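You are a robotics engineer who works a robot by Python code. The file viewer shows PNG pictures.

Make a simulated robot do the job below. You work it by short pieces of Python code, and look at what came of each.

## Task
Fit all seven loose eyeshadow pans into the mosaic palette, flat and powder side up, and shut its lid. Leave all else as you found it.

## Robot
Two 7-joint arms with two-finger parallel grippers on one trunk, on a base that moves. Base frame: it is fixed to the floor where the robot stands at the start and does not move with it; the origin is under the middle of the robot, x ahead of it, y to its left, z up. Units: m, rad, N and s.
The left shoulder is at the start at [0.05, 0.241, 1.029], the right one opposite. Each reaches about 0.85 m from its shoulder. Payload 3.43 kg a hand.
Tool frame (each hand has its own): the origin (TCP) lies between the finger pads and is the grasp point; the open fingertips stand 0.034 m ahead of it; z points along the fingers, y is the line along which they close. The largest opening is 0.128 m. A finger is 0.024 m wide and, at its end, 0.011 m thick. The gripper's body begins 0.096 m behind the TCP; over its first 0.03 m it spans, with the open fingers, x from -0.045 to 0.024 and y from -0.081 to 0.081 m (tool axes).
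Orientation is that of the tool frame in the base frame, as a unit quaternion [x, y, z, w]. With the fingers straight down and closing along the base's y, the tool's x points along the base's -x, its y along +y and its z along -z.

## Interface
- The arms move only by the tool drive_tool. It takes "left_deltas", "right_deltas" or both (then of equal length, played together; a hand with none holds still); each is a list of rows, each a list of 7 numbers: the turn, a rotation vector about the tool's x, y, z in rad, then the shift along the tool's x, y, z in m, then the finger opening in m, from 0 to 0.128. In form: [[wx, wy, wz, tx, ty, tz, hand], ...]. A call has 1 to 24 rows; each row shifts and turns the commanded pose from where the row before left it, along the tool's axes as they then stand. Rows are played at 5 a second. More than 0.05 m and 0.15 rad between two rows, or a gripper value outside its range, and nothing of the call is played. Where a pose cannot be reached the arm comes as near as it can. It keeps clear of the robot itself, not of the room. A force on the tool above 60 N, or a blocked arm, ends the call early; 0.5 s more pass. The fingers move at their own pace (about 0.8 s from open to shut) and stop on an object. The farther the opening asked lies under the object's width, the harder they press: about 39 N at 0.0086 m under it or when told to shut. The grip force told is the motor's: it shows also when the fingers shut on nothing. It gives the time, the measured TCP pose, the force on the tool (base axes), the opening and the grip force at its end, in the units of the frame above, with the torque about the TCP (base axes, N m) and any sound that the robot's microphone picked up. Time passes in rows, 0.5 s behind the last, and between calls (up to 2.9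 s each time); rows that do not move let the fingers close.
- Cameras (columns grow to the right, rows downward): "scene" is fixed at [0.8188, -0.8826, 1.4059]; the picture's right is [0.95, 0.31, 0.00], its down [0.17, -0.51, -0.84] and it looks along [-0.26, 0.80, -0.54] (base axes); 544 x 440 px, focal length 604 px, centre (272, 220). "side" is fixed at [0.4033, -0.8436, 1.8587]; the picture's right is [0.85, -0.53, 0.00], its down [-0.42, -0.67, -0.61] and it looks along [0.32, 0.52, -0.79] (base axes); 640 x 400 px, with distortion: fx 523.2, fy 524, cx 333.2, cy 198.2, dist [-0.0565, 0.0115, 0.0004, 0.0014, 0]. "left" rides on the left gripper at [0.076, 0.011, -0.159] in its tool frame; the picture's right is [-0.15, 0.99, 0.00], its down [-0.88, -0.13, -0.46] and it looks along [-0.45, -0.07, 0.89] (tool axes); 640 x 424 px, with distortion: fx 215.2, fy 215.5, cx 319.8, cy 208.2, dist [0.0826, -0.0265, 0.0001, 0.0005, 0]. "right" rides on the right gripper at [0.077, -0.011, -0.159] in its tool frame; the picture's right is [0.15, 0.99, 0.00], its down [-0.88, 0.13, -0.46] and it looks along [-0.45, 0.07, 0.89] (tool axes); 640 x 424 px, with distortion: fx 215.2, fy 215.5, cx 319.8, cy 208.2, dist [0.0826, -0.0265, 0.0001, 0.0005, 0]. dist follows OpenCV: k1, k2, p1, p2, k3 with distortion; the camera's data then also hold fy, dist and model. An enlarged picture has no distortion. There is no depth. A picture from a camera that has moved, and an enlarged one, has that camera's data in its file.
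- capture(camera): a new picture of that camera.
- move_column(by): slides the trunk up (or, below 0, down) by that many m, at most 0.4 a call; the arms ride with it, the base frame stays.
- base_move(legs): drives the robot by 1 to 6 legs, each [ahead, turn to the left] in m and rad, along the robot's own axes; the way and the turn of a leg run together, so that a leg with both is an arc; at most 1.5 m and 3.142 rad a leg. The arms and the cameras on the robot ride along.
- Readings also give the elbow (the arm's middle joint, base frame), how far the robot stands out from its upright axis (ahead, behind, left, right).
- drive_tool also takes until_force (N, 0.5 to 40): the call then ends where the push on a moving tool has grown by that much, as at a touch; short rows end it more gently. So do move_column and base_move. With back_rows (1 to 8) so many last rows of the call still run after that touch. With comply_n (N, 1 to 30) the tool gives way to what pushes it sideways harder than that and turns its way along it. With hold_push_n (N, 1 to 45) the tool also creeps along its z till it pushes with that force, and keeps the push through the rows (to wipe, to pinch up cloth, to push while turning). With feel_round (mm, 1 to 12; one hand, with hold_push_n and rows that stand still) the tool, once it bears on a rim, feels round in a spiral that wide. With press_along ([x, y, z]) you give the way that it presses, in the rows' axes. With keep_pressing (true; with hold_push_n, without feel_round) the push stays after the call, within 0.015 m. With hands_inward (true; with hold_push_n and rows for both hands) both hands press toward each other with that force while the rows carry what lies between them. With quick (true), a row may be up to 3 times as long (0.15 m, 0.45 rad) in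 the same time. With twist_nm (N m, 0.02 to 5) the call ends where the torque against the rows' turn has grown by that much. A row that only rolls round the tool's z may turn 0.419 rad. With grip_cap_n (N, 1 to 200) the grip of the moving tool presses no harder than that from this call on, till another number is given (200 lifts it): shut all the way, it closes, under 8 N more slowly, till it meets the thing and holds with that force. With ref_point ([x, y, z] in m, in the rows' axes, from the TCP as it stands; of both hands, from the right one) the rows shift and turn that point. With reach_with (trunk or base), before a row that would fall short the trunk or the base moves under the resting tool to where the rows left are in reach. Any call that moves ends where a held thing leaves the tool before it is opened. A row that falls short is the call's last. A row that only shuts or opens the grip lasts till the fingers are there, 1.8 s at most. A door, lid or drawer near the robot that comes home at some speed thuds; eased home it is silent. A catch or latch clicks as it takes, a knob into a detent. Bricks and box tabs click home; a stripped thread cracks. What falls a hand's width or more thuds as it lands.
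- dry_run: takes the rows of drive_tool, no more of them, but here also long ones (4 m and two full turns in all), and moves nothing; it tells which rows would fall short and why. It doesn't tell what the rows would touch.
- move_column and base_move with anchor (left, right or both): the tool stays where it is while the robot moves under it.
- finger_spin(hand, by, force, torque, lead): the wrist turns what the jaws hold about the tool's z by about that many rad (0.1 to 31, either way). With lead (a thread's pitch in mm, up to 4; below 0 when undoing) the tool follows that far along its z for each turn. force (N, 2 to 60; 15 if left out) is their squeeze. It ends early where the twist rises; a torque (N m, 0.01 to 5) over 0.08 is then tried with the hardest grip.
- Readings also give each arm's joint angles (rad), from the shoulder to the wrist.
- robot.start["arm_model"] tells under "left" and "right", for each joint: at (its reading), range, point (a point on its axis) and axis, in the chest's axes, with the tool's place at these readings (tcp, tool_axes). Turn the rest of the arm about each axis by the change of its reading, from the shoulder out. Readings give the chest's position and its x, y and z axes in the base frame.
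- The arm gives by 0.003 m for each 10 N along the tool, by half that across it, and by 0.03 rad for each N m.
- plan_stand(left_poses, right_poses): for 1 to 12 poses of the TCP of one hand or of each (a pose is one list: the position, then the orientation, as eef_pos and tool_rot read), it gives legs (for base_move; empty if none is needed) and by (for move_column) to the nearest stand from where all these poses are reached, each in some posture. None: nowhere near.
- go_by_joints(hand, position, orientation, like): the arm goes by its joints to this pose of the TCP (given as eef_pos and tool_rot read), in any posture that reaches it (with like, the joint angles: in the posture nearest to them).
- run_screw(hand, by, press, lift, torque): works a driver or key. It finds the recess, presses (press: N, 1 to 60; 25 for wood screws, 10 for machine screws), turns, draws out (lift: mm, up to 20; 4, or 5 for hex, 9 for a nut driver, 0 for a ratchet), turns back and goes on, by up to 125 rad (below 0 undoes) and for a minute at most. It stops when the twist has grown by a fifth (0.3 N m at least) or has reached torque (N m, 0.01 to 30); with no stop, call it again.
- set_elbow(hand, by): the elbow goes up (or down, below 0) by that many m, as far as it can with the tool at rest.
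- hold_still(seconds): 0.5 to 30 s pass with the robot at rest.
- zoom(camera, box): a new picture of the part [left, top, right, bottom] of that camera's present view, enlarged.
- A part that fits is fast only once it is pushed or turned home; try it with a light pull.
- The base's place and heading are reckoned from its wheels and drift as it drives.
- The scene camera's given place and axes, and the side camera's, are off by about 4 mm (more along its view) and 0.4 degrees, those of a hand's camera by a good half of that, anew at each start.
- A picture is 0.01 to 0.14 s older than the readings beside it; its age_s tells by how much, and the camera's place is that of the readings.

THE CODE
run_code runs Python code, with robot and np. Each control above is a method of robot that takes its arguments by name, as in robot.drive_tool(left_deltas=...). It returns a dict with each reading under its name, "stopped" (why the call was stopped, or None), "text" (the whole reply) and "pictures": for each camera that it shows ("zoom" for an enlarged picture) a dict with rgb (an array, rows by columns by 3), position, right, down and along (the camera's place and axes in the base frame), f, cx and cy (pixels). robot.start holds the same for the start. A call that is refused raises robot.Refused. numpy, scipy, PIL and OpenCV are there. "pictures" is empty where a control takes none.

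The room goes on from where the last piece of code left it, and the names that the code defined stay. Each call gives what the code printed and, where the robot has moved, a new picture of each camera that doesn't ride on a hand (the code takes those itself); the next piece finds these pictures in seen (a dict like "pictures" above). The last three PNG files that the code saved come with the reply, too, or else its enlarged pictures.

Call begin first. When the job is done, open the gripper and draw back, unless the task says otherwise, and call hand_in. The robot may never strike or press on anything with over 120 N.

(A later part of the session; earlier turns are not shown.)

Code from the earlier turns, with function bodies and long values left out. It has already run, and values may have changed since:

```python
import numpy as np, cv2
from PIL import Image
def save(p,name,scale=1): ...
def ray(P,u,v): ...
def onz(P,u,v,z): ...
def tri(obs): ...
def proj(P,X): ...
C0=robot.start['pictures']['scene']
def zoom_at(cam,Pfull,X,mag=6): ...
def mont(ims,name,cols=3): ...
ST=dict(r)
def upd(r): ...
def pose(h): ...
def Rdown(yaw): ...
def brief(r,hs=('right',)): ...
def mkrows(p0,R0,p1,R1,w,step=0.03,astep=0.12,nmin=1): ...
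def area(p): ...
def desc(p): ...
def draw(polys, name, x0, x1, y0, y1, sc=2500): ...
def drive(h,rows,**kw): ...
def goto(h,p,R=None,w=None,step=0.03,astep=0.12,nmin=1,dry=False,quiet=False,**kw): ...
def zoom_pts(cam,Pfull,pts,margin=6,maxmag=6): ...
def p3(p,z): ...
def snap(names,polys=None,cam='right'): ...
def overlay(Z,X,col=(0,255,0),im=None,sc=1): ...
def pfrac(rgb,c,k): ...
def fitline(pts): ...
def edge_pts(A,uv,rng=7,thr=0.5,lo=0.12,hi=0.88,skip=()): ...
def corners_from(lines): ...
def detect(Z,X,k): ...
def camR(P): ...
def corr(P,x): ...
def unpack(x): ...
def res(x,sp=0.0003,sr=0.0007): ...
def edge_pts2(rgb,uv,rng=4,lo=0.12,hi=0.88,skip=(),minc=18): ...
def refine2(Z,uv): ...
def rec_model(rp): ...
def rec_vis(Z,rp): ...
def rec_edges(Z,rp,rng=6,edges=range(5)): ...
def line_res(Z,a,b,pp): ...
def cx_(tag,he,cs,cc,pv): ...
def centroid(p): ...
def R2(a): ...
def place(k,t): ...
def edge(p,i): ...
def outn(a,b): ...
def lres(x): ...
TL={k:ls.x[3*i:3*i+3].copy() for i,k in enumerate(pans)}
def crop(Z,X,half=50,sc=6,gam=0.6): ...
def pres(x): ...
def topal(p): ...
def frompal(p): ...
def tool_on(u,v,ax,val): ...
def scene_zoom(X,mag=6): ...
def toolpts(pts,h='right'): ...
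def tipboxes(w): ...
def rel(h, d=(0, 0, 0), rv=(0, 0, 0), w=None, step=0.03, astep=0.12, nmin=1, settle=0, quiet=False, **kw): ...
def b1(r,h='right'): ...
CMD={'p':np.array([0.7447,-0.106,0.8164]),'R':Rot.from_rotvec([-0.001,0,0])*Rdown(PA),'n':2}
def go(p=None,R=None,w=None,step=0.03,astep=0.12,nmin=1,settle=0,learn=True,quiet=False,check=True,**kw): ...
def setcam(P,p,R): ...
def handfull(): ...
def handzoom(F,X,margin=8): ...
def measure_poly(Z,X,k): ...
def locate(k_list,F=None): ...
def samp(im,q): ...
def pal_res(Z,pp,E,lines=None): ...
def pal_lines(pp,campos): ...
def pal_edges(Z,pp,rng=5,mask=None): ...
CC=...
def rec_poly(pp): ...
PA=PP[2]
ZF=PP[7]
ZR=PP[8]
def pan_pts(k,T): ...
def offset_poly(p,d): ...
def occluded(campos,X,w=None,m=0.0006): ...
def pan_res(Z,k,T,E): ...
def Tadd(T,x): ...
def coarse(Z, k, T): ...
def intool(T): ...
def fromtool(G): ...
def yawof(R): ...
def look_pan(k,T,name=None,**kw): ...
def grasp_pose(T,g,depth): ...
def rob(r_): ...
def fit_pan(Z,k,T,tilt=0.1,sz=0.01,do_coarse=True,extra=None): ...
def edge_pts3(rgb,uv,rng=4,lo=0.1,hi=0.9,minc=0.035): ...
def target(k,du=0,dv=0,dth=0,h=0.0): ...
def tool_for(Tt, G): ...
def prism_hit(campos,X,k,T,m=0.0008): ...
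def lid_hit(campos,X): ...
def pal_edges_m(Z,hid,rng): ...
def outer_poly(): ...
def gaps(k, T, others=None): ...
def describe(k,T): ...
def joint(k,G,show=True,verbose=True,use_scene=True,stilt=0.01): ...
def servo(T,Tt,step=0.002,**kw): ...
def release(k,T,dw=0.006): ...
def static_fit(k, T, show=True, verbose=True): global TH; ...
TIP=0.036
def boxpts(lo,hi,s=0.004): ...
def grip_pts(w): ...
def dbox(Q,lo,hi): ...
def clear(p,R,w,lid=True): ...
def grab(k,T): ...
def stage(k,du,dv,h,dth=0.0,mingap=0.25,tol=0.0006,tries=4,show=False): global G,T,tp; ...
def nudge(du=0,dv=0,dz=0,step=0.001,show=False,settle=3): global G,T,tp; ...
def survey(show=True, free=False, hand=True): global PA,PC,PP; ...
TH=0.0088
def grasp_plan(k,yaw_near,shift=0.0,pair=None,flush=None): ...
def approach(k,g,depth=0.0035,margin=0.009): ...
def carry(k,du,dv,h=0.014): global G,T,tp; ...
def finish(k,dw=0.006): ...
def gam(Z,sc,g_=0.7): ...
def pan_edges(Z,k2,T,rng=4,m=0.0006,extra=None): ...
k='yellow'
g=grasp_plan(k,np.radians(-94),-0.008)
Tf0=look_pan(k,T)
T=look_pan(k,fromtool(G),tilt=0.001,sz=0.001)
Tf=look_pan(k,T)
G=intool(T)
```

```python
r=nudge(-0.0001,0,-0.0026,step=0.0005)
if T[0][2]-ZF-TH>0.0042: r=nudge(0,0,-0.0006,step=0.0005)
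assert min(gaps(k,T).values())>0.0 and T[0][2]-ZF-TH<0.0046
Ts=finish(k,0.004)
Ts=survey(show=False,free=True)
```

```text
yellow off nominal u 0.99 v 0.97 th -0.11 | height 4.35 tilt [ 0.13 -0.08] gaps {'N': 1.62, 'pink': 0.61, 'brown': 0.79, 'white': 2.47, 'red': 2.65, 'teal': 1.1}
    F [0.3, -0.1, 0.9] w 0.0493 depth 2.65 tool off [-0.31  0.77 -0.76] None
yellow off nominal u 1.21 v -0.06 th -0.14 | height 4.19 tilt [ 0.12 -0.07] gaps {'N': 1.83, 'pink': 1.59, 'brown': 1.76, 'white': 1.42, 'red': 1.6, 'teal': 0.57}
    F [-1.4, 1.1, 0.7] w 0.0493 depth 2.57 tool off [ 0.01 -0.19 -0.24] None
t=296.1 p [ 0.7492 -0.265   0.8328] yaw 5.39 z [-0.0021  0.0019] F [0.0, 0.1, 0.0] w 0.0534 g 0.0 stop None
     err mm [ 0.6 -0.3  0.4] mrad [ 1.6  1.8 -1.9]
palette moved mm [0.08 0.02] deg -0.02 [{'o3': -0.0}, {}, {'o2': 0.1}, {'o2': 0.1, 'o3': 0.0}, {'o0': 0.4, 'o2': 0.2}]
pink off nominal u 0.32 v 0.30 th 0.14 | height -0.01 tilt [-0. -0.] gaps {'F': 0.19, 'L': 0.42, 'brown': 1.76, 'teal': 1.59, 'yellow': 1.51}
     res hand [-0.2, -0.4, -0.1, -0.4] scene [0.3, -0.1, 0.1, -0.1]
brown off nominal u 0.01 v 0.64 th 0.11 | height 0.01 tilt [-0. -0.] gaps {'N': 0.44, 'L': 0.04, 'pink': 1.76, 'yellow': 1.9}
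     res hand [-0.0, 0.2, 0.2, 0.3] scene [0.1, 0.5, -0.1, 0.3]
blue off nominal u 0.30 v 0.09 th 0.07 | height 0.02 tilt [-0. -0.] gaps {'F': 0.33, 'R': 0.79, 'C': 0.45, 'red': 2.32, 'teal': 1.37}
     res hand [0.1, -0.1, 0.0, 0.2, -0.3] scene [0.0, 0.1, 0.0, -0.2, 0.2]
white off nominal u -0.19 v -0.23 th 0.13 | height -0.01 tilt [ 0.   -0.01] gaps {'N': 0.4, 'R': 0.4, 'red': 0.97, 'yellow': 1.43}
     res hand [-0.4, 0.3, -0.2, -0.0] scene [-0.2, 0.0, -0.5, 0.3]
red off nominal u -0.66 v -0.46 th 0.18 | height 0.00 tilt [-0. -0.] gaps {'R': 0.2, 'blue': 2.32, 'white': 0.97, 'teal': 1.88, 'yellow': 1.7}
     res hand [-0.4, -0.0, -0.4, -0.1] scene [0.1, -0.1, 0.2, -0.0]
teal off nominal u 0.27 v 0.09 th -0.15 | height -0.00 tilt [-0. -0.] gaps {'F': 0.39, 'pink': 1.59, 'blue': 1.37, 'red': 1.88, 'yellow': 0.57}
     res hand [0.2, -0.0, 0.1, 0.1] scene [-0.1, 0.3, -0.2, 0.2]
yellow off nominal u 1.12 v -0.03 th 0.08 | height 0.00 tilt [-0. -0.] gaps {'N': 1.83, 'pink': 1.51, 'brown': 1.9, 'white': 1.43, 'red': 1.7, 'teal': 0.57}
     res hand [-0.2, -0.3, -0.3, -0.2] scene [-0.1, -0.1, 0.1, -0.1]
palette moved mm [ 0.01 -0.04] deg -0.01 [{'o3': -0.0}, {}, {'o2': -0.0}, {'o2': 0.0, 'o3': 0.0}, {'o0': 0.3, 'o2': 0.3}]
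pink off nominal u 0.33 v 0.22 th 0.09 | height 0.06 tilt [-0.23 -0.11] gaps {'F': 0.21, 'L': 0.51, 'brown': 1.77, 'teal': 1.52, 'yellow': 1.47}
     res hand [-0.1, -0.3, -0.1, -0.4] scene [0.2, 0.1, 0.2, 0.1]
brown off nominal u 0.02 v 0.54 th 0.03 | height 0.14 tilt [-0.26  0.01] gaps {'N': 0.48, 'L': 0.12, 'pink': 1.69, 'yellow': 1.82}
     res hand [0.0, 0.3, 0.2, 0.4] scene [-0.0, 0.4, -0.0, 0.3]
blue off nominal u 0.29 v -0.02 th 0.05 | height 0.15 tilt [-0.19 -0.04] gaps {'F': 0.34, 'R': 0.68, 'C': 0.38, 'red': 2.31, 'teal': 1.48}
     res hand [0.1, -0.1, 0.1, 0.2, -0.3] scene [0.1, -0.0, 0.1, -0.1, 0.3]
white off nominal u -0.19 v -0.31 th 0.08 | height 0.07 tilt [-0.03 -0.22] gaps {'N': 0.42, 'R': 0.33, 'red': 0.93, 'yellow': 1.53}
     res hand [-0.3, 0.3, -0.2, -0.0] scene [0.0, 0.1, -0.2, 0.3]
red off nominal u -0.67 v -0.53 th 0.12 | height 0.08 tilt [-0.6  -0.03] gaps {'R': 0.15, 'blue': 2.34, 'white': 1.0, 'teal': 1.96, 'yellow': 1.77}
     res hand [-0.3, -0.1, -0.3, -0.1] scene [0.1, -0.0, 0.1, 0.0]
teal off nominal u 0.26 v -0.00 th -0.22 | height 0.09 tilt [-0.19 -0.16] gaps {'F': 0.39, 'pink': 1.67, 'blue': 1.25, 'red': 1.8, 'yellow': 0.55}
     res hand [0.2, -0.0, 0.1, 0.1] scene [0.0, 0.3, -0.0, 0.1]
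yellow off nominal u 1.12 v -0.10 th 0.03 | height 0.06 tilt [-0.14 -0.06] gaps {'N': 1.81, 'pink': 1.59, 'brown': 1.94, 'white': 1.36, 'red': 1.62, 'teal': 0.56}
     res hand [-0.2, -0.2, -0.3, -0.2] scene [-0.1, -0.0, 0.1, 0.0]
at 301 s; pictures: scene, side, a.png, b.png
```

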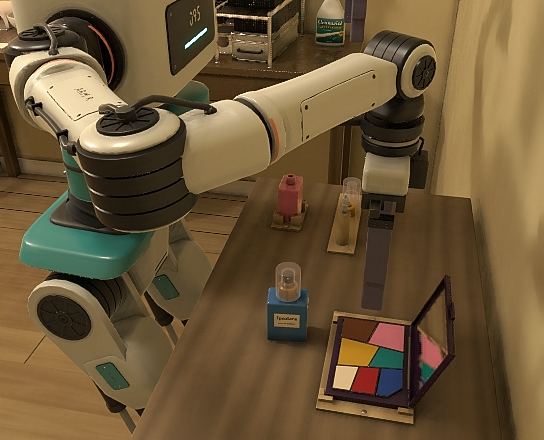

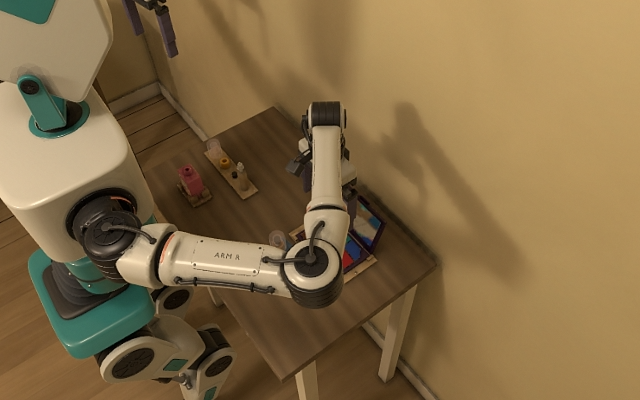

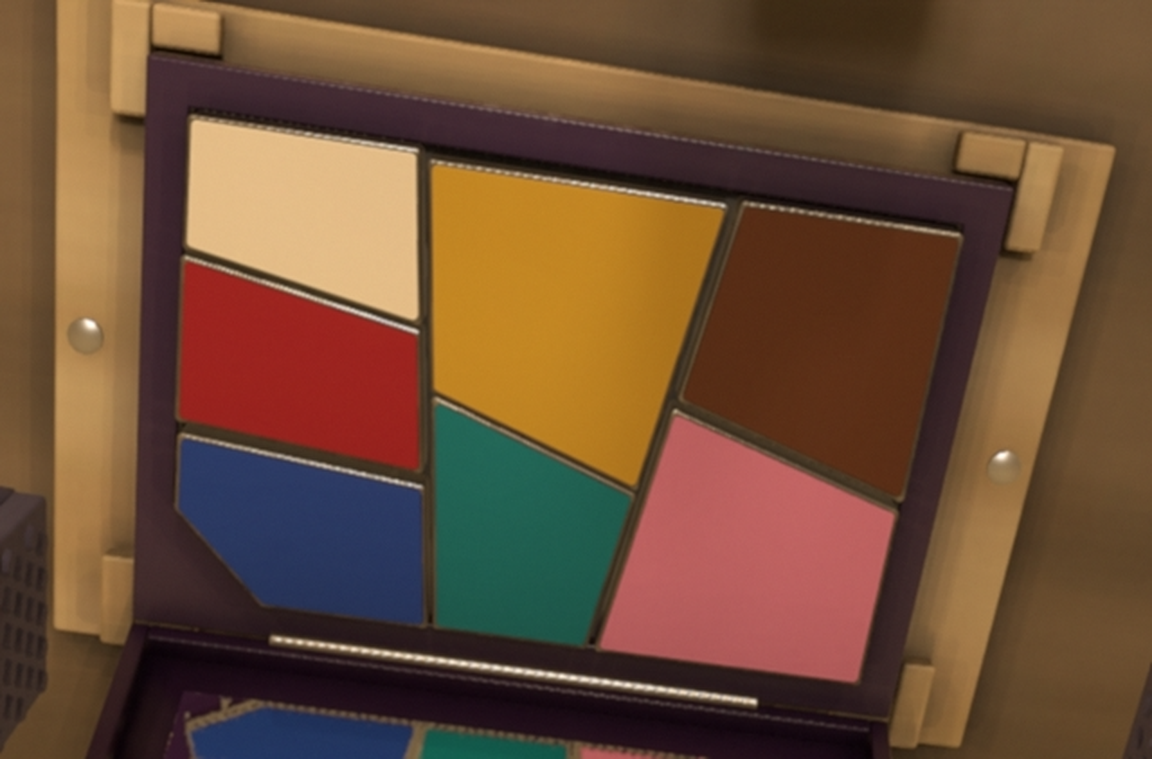

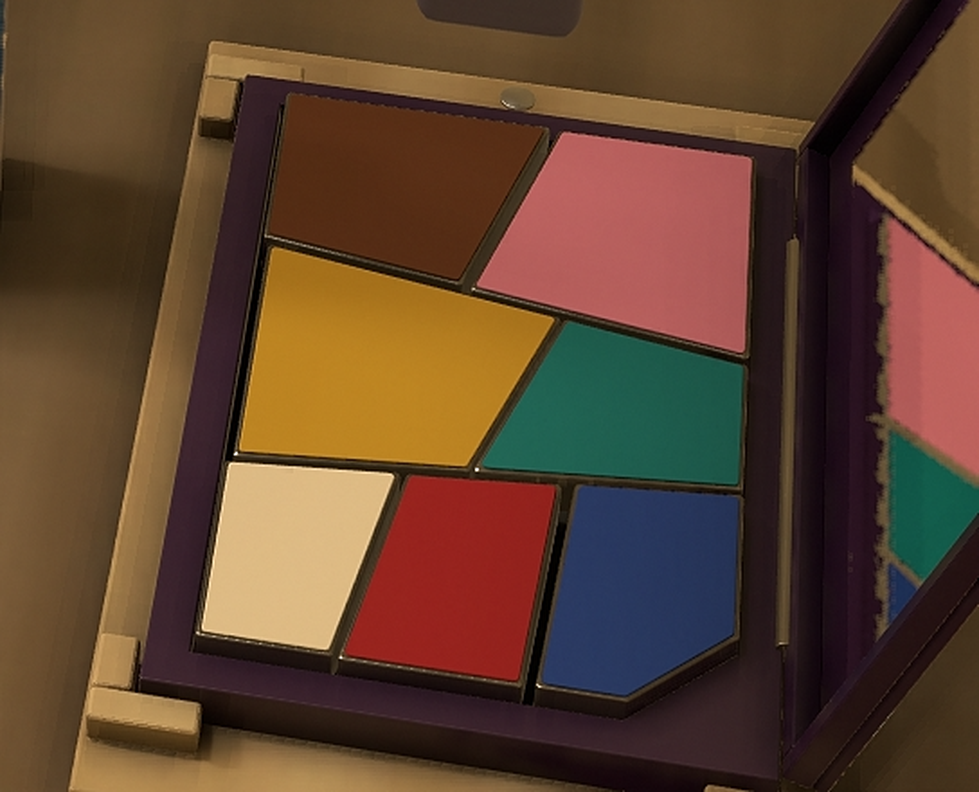

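```python
HU,HZ,LT,LL=0.0535,ZR+0.0003,0.008,0.1065
def lidpt(phi,s,t,v):
    u=HU-s*np.cos(phi)+t*np.sin(phi); z=HZ+s*np.sin(phi)+t*np.cos(phi); return np.r_[frompal(np.array([u,v]))[0],z]
def lid_overlay(Z,phi,sc=1.6):
    im=None
    for t,col in((0,(0,255,0)),(LT,(0,255,255))):
        im=overlay(Z,np.array([lidpt(phi,s,t,v) for s,v in((0,-0.078),(LL,-0.078),(LL,0.078),(0,0.078))]),col,im,sc)
    return im
def lid_view(): return corr(robot.zoom(camera='scene',box=[300,255,485,430])['pictures']['zoom'],CC)
Zl=lid_view(); Image.fromarray(lid_overlay(Zl,np.radians(111),2)).save('a.png')
RL=Rdown(PA-np.pi/2); print(RL.apply([0,1,0]))
def lid_tool(phi,w,s=0.08,back=0.0,up=0.0):
    zt=HZ+s*np.sin(phi)+LT*np.cos(phi); ss=s if phi<np.pi/2 else 0.110
    ur=HU-ss*np.cos(phi)+LT*np.sin(phi)+back
    return np.r_[frompal(np.array([ur-w/2,0.0]))[0],zt+TIP+up]
p=lid_tool(np.radians(111),0.036,back=0.006); print(p,clear(p,RL,0.036))
r=go([0.78,-0.255,0.98],RL,w=0.036,step=0.02)
r=go([p[0],p[1],0.955],RL,step=0.015,settle=2)
Zl=lid_view(); save(Zl,'b.png',1.8)
F=handfull(); Image.fromarray(lid_overlay(handzoom(F,np.array([lidpt(np.radians(111),LL,0,v) for v in(-0.05,0.078)]+[lidpt(0,0,0,0.07)]),15),np.radians(111),1.6)).save('c.png')
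```

```text
[0.994  0.1092 0.    ]
[ 0.8495 -0.2532  0.8985] {'fingers-lid': 6.6}
t=304.0 p [ 0.7809 -0.2547  0.982 ] yaw -83.84 z [-0.0028 -0.0002] F [-0.2, -0.1, -0.4] w 0.083 g 0.6 stop None
     err mm [0.9 0.3 2. ] mrad [-0.2  2.8 -1.9]
t=305.9 p [ 0.8477 -0.2526  0.9553] yaw -83.68 z [-0.0002  0.0028] F [0.1, 0.2, -0.8] w 0.0526 g 0.1 stop None
     err mm [-1.8  0.6  0.3] mrad [2.8 0.2 1. ]
at 307 s; pictures: scene, side, a.png, b.png, c.png
```

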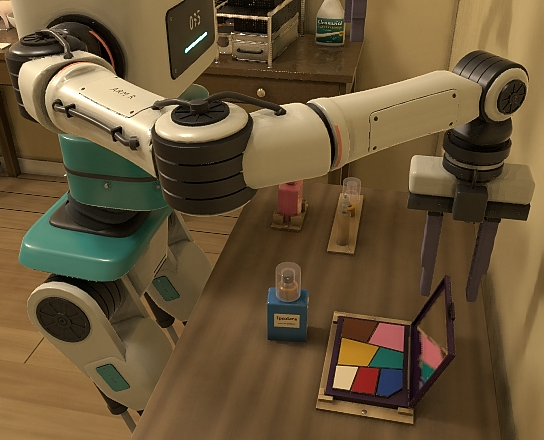

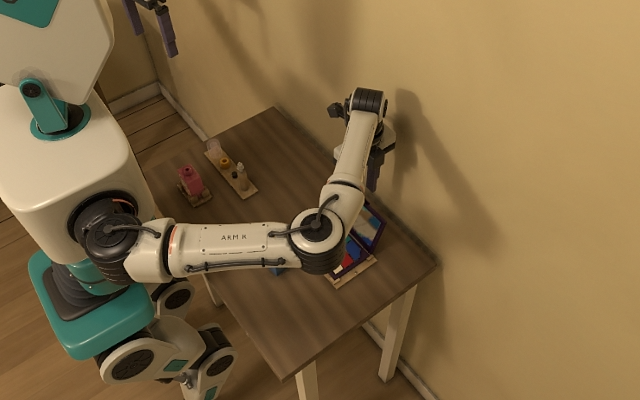

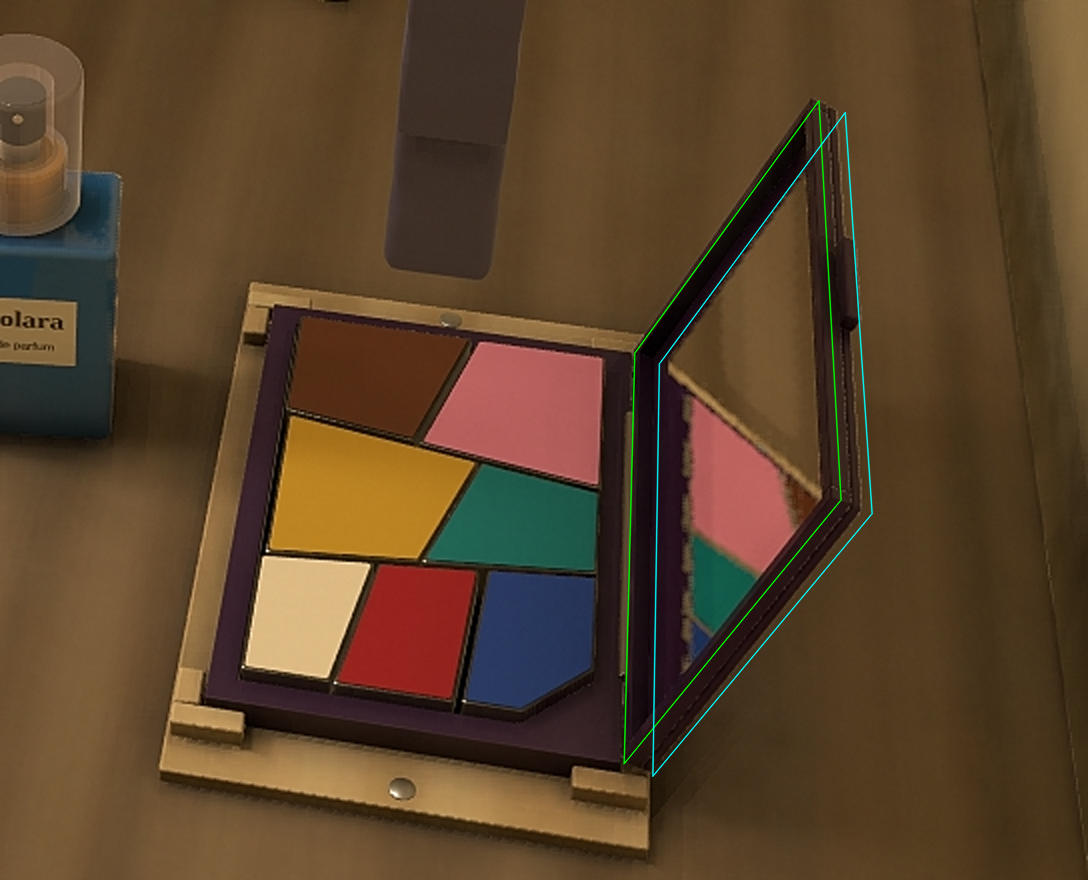

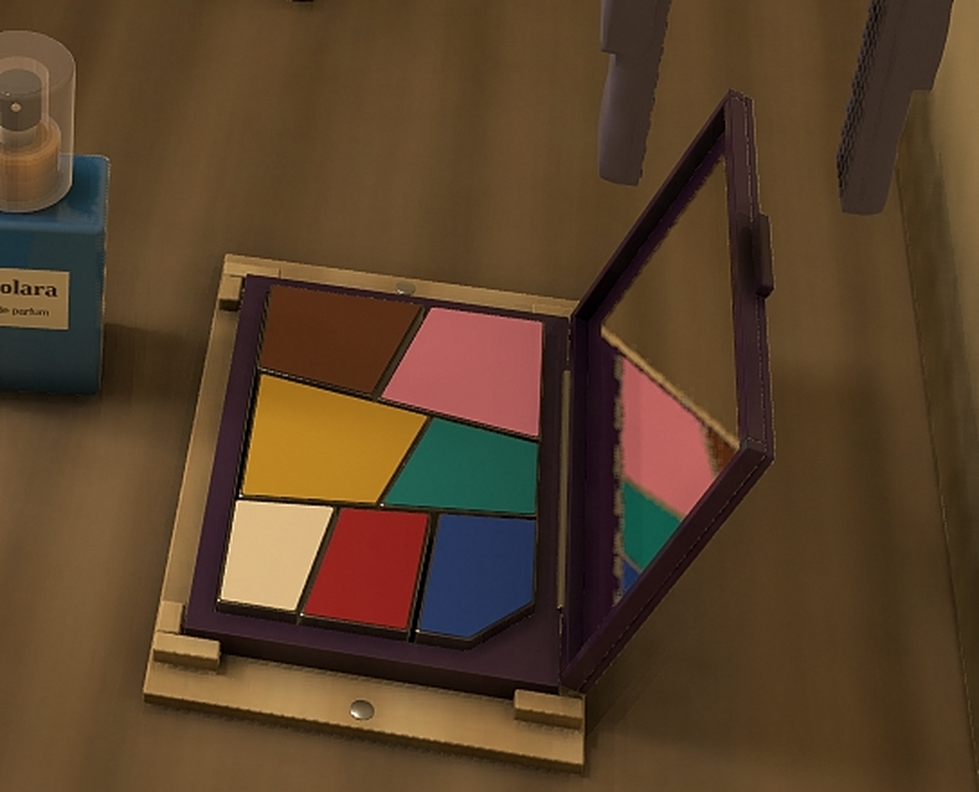

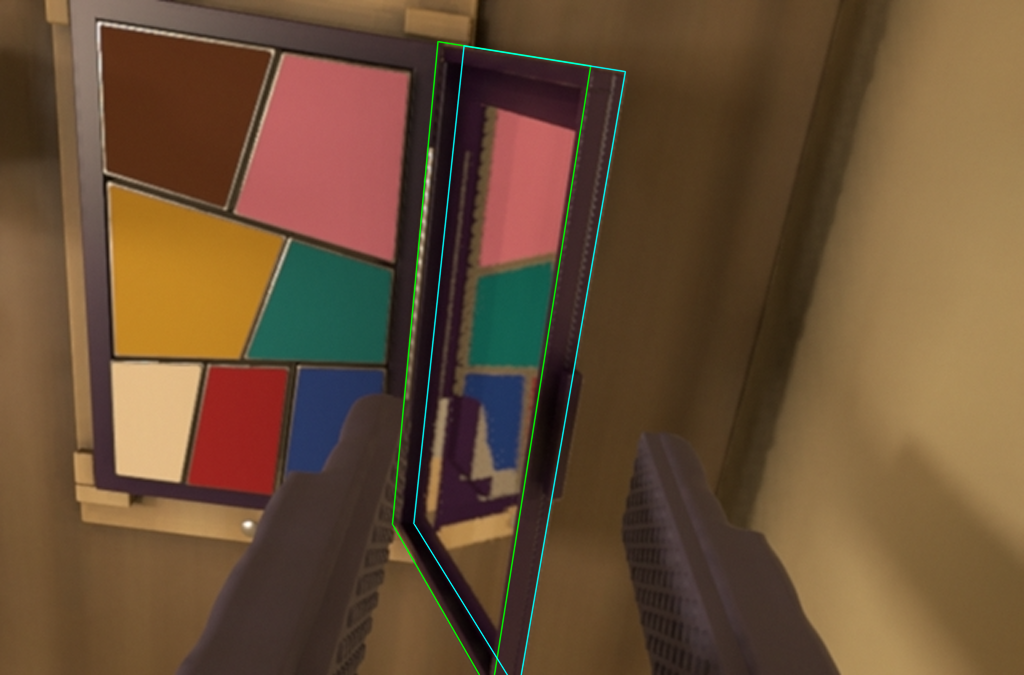

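```python
LT=0.007
r=go(w=0.034,nmin=6,learn=False); r=upd(robot.hold_still(seconds=1)); b1(r)
p=lid_tool(np.radians(110),0.034,back=0.006)
r=go(p,RL,step=0.005,until_force=4,learn=False)
assert not r['stopped']
def arc(ph0,ph1,w,n,s=0.08,back=0.0,up=0.0,**kw):
    rows=[];p0=CMD['p'].copy();R0=CMD['R']
    for ph in np.radians(np.linspace(ph0,ph1,n+1)[1:]):
        p=lid_tool(ph,w,s,back,up); rows.append([0,0,0,*map(float,R0.inv().apply(p-p0)),float(w)]); p0=p
    r=drive('right',rows,**kw)
    CMD['p']=pose('right')[0] if r['stopped'] else p0
    b1(r); print('   err',((pose('right')[0]-CMD['p'])*1000).round(1)); return r
r=arc(113,94,0.034,10,until_force=6)
Image.fromarray(lid_overlay(lid_view(),np.radians(94),1.8)).save('a.png')
```

```text
t=308.1 p [ 0.8478 -0.2527  0.9553] yaw -83.68 z [-0.0002  0.0028] F [0.9, 0.0, -0.1] w 0.0348 g 0.0 stop None
     err mm [-1.4  0.4  0.3] mrad [2.4 0.1 0.8]
t=309.1 p [ 0.8477 -0.2527  0.9553] yaw -83.68 z [-0.0002  0.0028] F [-0.4, -0.7, 0.6] w 0.0348 g 0.1 stop None
t=311.9 p [ 0.8471 -0.2532  0.8979] yaw -83.84 z [-0.0002  0.0028] F [0.7, -0.1, 0.0] w 0.0348 g 0.1 stop None
     err mm [-0.7  0.1 -1.6] mrad [ 2.8  0.2 -1.9]
t=314.4 p [ 0.8137 -0.2585  0.9044] yaw -83.84 z [-0.0002  0.0028] F [-0.9, -0.1, -0.6] w 0.0348 g 0.0 stop None
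   err [ 1.2 -1.3 -1.6]
at 314 s; pictures: scene, side, a.png
```

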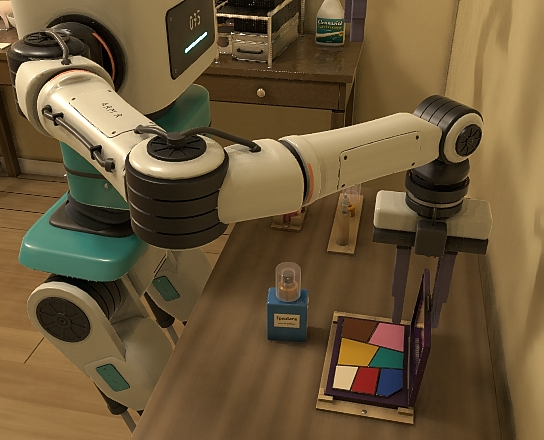

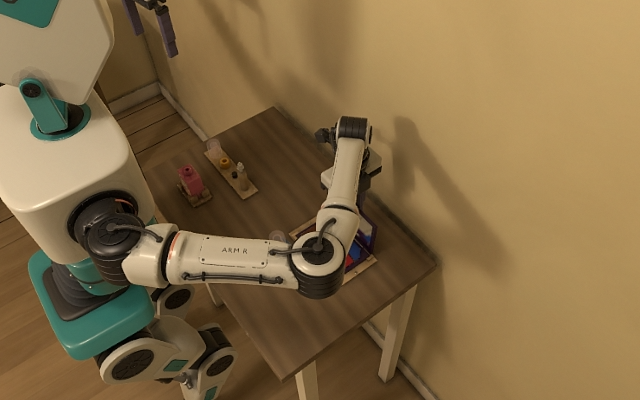

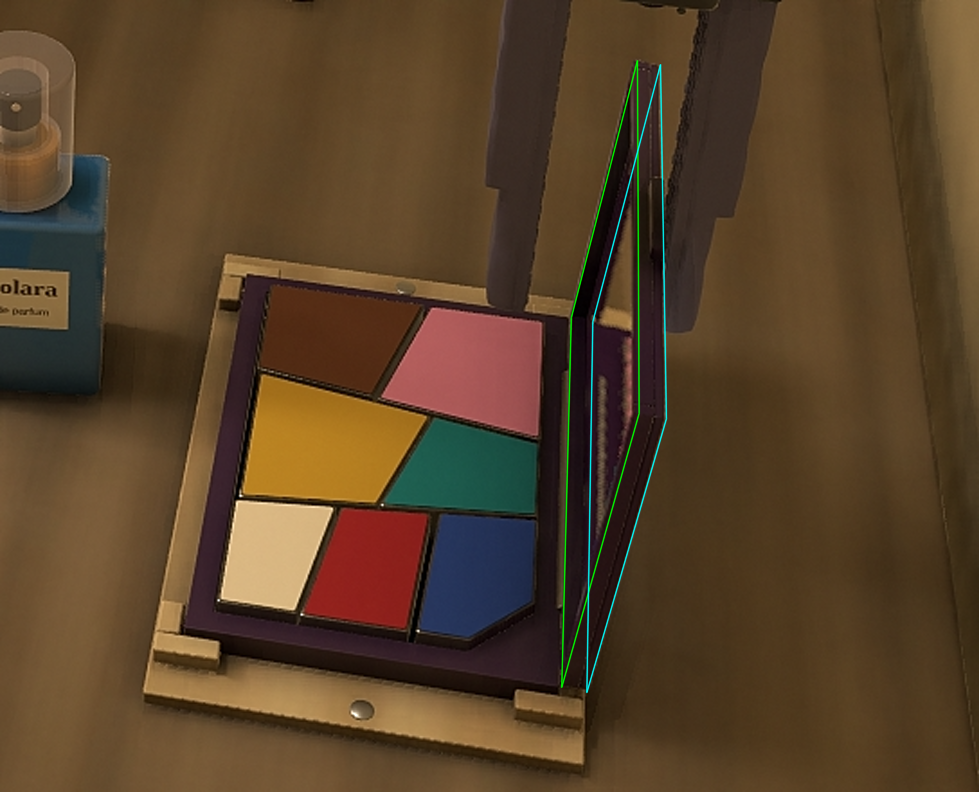

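```python
r=arc(94,55,0.034,18,until_force=6)
r=upd(robot.hold_still(seconds=1)); b1(r)
Image.fromarray(lid_overlay(lid_view(),np.radians(55),1.8)).save('a.png')
F=handfull(); save(handzoom(F,toolpts([[0,-0.05,0.036],[0,0.05,0.036],[0.04,0,0.036]]),15),'b.png',1.5)
```

```text
t=318.4 p [ 0.7571 -0.2623  0.896 ] yaw -83.68 z [0.0012 0.0043] F [0.1, -0.2, -0.6] w 0.035 g 0.1 stop None
   err [-0.9  0.9 -0.2]
t=319.4 p [ 0.7571 -0.2623  0.8959] yaw -83.68 z [-0.0002  0.0028] F [-0.2, -0.1, 0.2] w 0.0349 g 0.1 stop None
at 319 s; pictures: scene, side, a.png, b.png
```

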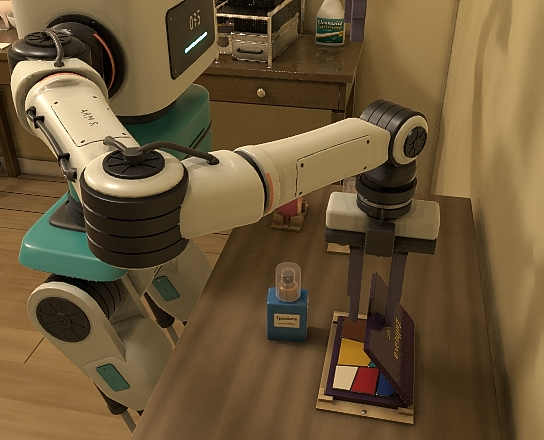

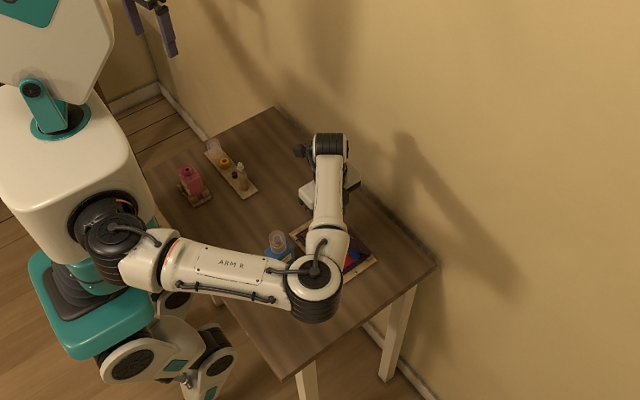

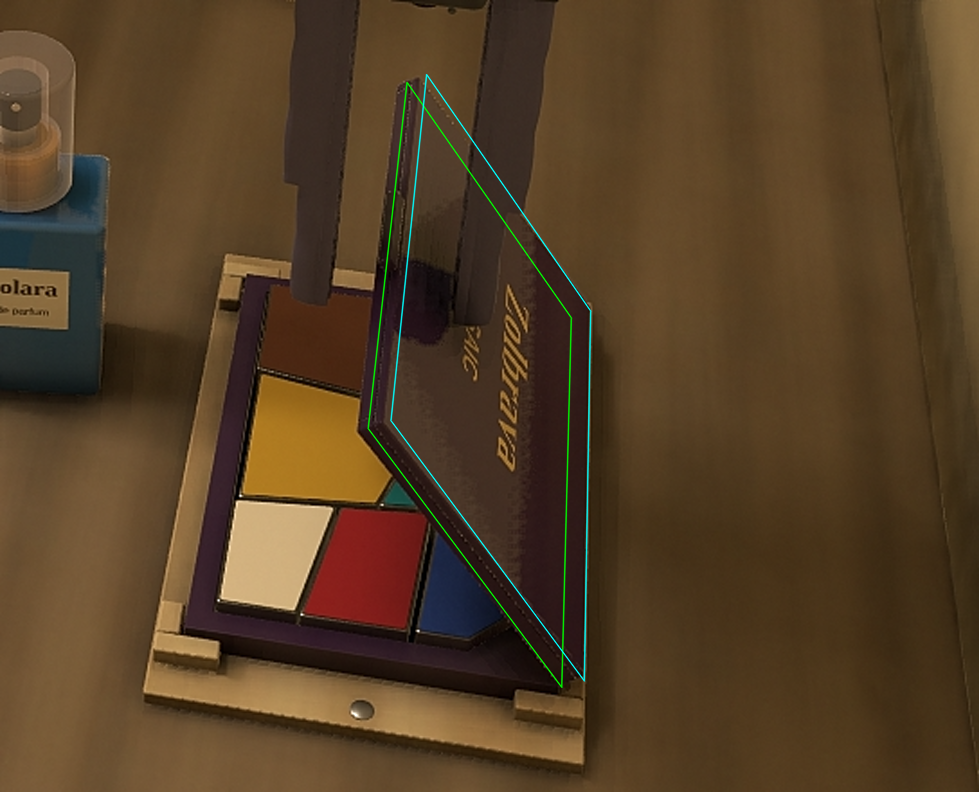

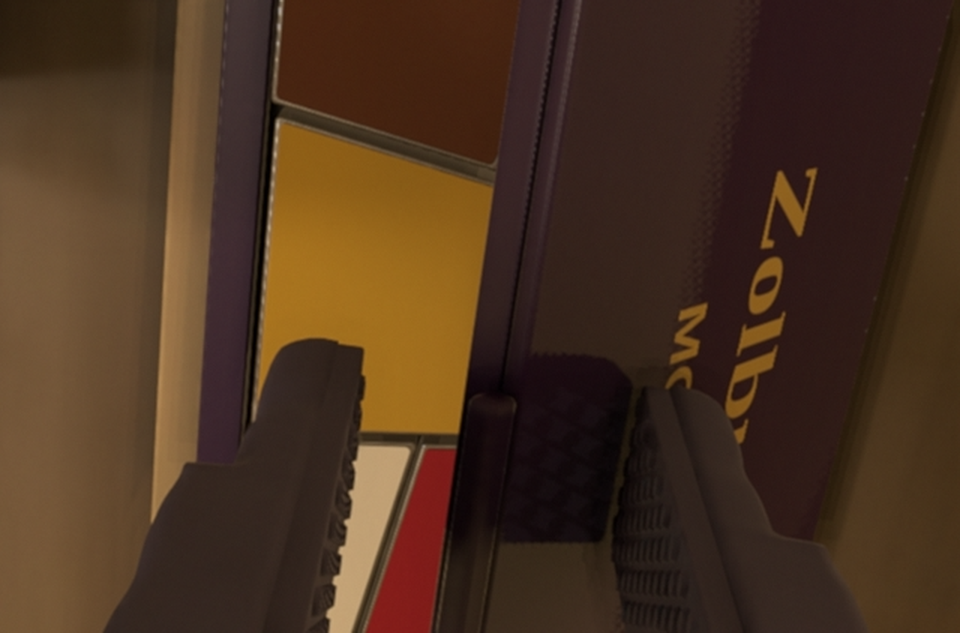

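```python
r=arc(55,32,0.034,12,until_force=6)
Image.fromarray(lid_overlay(lid_view(),np.radians(32),1.5)).save('a.png')
assert not r['stopped']
r=arc(32,10,0.034,14,s=0.082,until_force=6)
Image.fromarray(lid_overlay(lid_view(),np.radians(10),1.8)).save('b.png')
F=handfull(); save(handzoom(F,toolpts([[0,-0.05,0.036],[0,0.05,0.036],[0.04,0,0.036]]),15),'c.png',1.5)
```

```text
t=322.1 p [ 0.7347 -0.2659  0.8743] yaw -83.68 z [-0.0002  0.0028] F [-0.1, 0.6, 0.2] w 0.0349 g 0.1 stop None
   err [ 0.5 -0.1 -0.7]
t=325.3 p [ 0.7191 -0.2679  0.8487] yaw -83.68 z [-0.0002  0.0028] F [-0.3, 0.0, -0.3] w 0.0349 g 0.1 stop None
   err [ 0.2 -0.4  0.9]
at 325 s; pictures: scene, side, a.png, b.png, c.png
```

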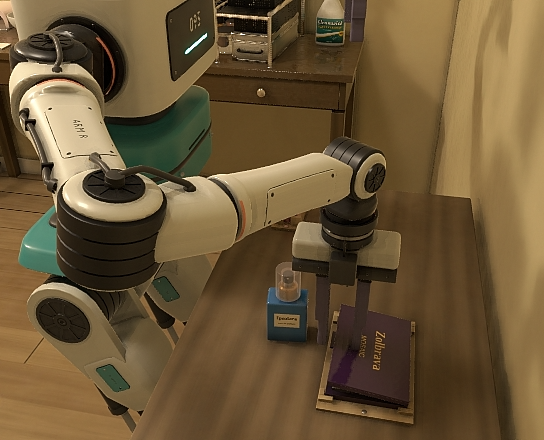

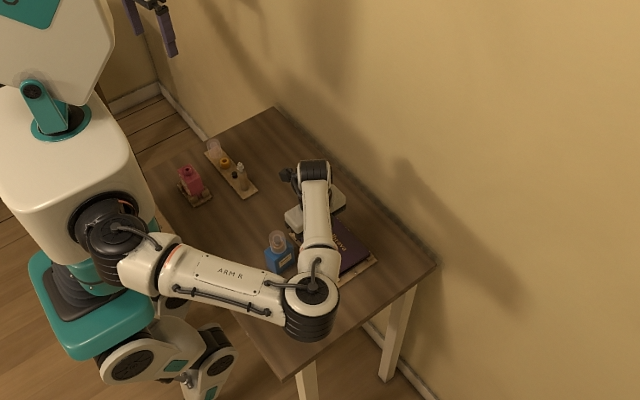

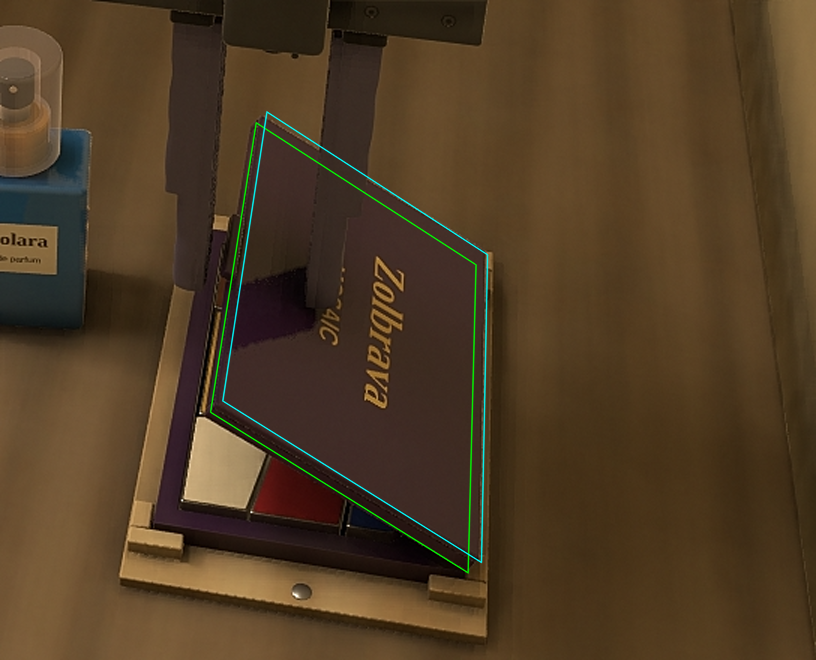

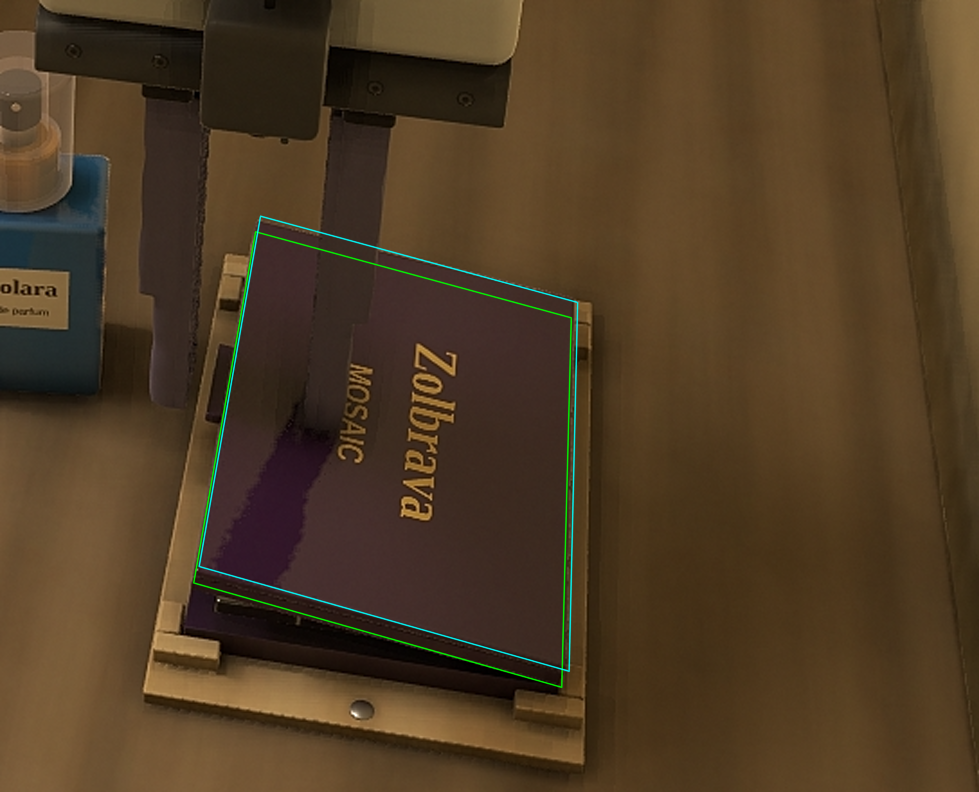

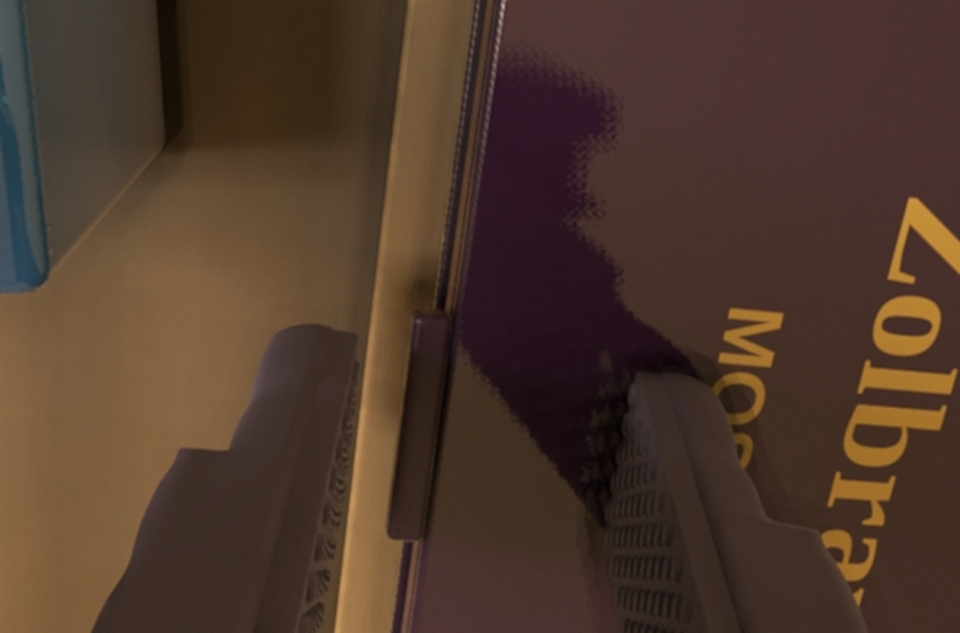

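```python
p=lid_tool(0,0.034,s=0.088); print(p,CMD['p'],clear(p,RL,0.035,lid=False))
r=go(p+[0,0,0.005],RL,step=0.0012,until_force=6,learn=False,check=False)
if not r['stopped']:
    r=go(p+[0,0,-0.004],RL,step=0.0004,until_force=6,learn=False,check=False)
r=upd(robot.hold_still(seconds=0.6)); b1(r)
Image.fromarray(lid_overlay(lid_view(),0,1.8)).save('a.png')
save(scene_zoom(lidpt(0,0.06,0,-0.078)),'b.png',2)
```

```text
[ 0.7105 -0.2684  0.8337] [ 0.7189 -0.2675  0.8478] {'fingers-perfume': 9.8, 'body-perfume': 25.7}
t=327.8 p [ 0.7095 -0.2681  0.8393] yaw -83.68 z [-0.0002  0.0028] F [0.4, -1.0, 0.0] w 0.0349 g 0.1 stop None
  | heard: click
     err mm [-1.   0.3  0.6] mrad [2.8 0.2 1. ]
t=330.7 p [ 0.7101 -0.2685  0.8369] yaw -83.68 z [-0.0002  0.0028] F [-0.2, -0.1, 1.0] w 0.0349 g 0.0 stop stopped in row 12 (right hand): the force on the tool changed by as much as was asked; the commanded pose now lies on the row's line, as far along as the tool got
  | stopped in row 12 (right hand): the force on the tool changed by as much as was asked; the commanded pose now lies on the row's line, as far along as the tool got
     err mm [-0.4 -0.1  0. ] mrad [2.8 0.2 1. ]
t=331.3 p [ 0.7101 -0.2685  0.8369] yaw -83.68 z [-0.0002  0.0028] F [0.2, -0.6, 0.7] w 0.0349 g 0.1 stop None
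at 331 s; pictures: scene, side, a.png, b.png
```

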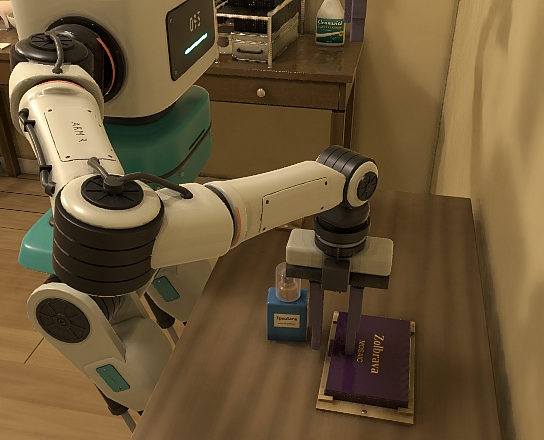

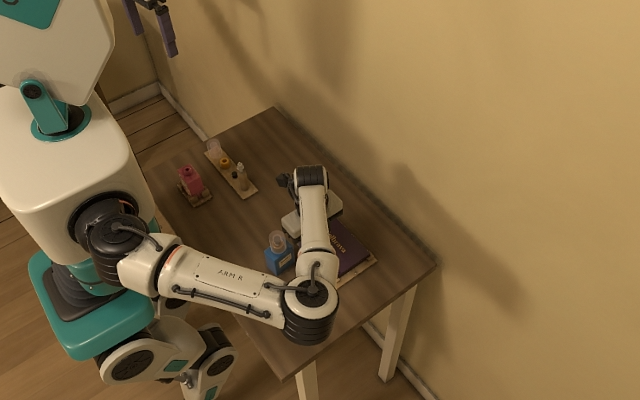

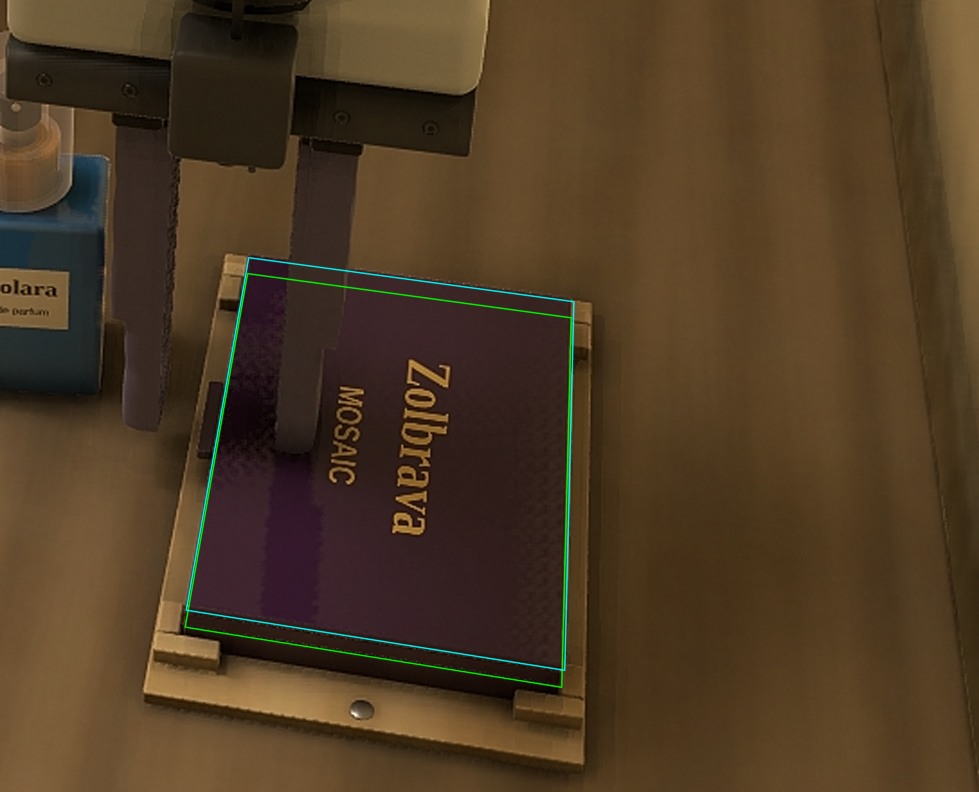

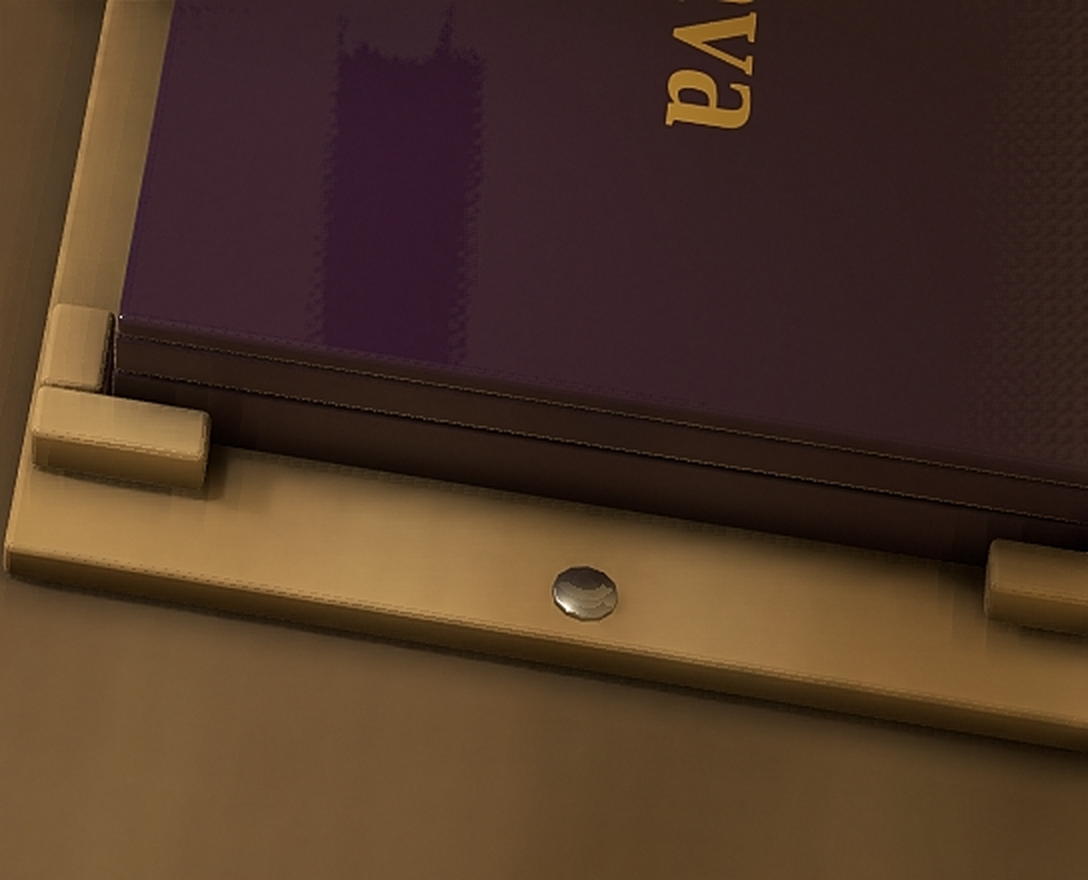

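```python
r=go(CMD['p']+[0.004,0,0.03],step=0.005)
r=go([0.73,-0.27,1.0],step=0.02)
r=go([0.70,-0.27,1.02],Rdown(PA),w=0.128,step=0.02,settle=2,grip_cap_n=200)
F=handfull(); Zf=handzoom(F,p3(outer_poly(),ZR),margin=8); save(Zf,'a.png',1.6)
r=go([0.60,-0.50,1.10],Rdown(-0.2),step=0.03,settle=2)
r=upd(robot.hold_still(seconds=3)); b1(r); print(r['left_grip_width'],r['left_eef_pos'])
Zn=robot.zoom(camera='scene',box=[240,160,520,440])['pictures']['zoom']
Cn=robot.capture(camera='scene')['pictures']['scene']
up=lambda a:cv2.resize(a[160:440,240:500],None,fx=2.4,fy=2.4,interpolation=cv2.INTER_CUBIC)
mont([up(C0['rgb']),up(Cn['rgb'])],'b.png',2)
save(scene_zoom(lidpt(0,0.06,0,-0.04),5),'c.png',1.8)
```

```text
t=333.1 p [ 0.715  -0.2694  0.8657] yaw -83.84 z [-0.0002  0.0028] F [1.4, -0.5, -0.3] w 0.0349 g 0.1 stop None
     err mm [ 0.5 -1.  -1.2] mrad [ 2.8  0.2 -1.9]
t=334.9 p [ 0.7297 -0.2705  0.9996] yaw -83.68 z [-0.0002  0.0028] F [0.6, -0.6, -1.1] w 0.0349 g 0.0 stop None
     err mm [-0.3 -0.5 -0.4] mrad [1.4 0.1 1.9]
t=338.2 p [ 0.6999 -0.2687  1.0205] yaw 6.54 z [0.0019 0.0021] F [0.6, 0.3, 0.0] w 0.1279 g 0.1 stop None
     err mm [-0.1  1.3  0.5] mrad [ 2.1 -1.9  4.7]
Traceback (most recent call last):
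  File "code76", line 6, in <module>
    r=go([0.60,-0.50,1.10],Rdown(-0.2),step=0.03,settle=2)
  File "code25", line 12, in go
    if 'every row is in reach' not in t: raise RuntimeError(t)
                                         ^^^^^^^^^^^^^^^^^^^^^
RuntimeError: right hand would fall short: row 10, 11, 12 (row 10: joint 6 at its end (1 is at the shoulder); short by 0.019 m and 0.017 rad; another posture of the arm reaches the last pose; with reach_with the robot looks for a place from which the rows are in reach)
at 338 s; pictures: scene, side, a.png
```

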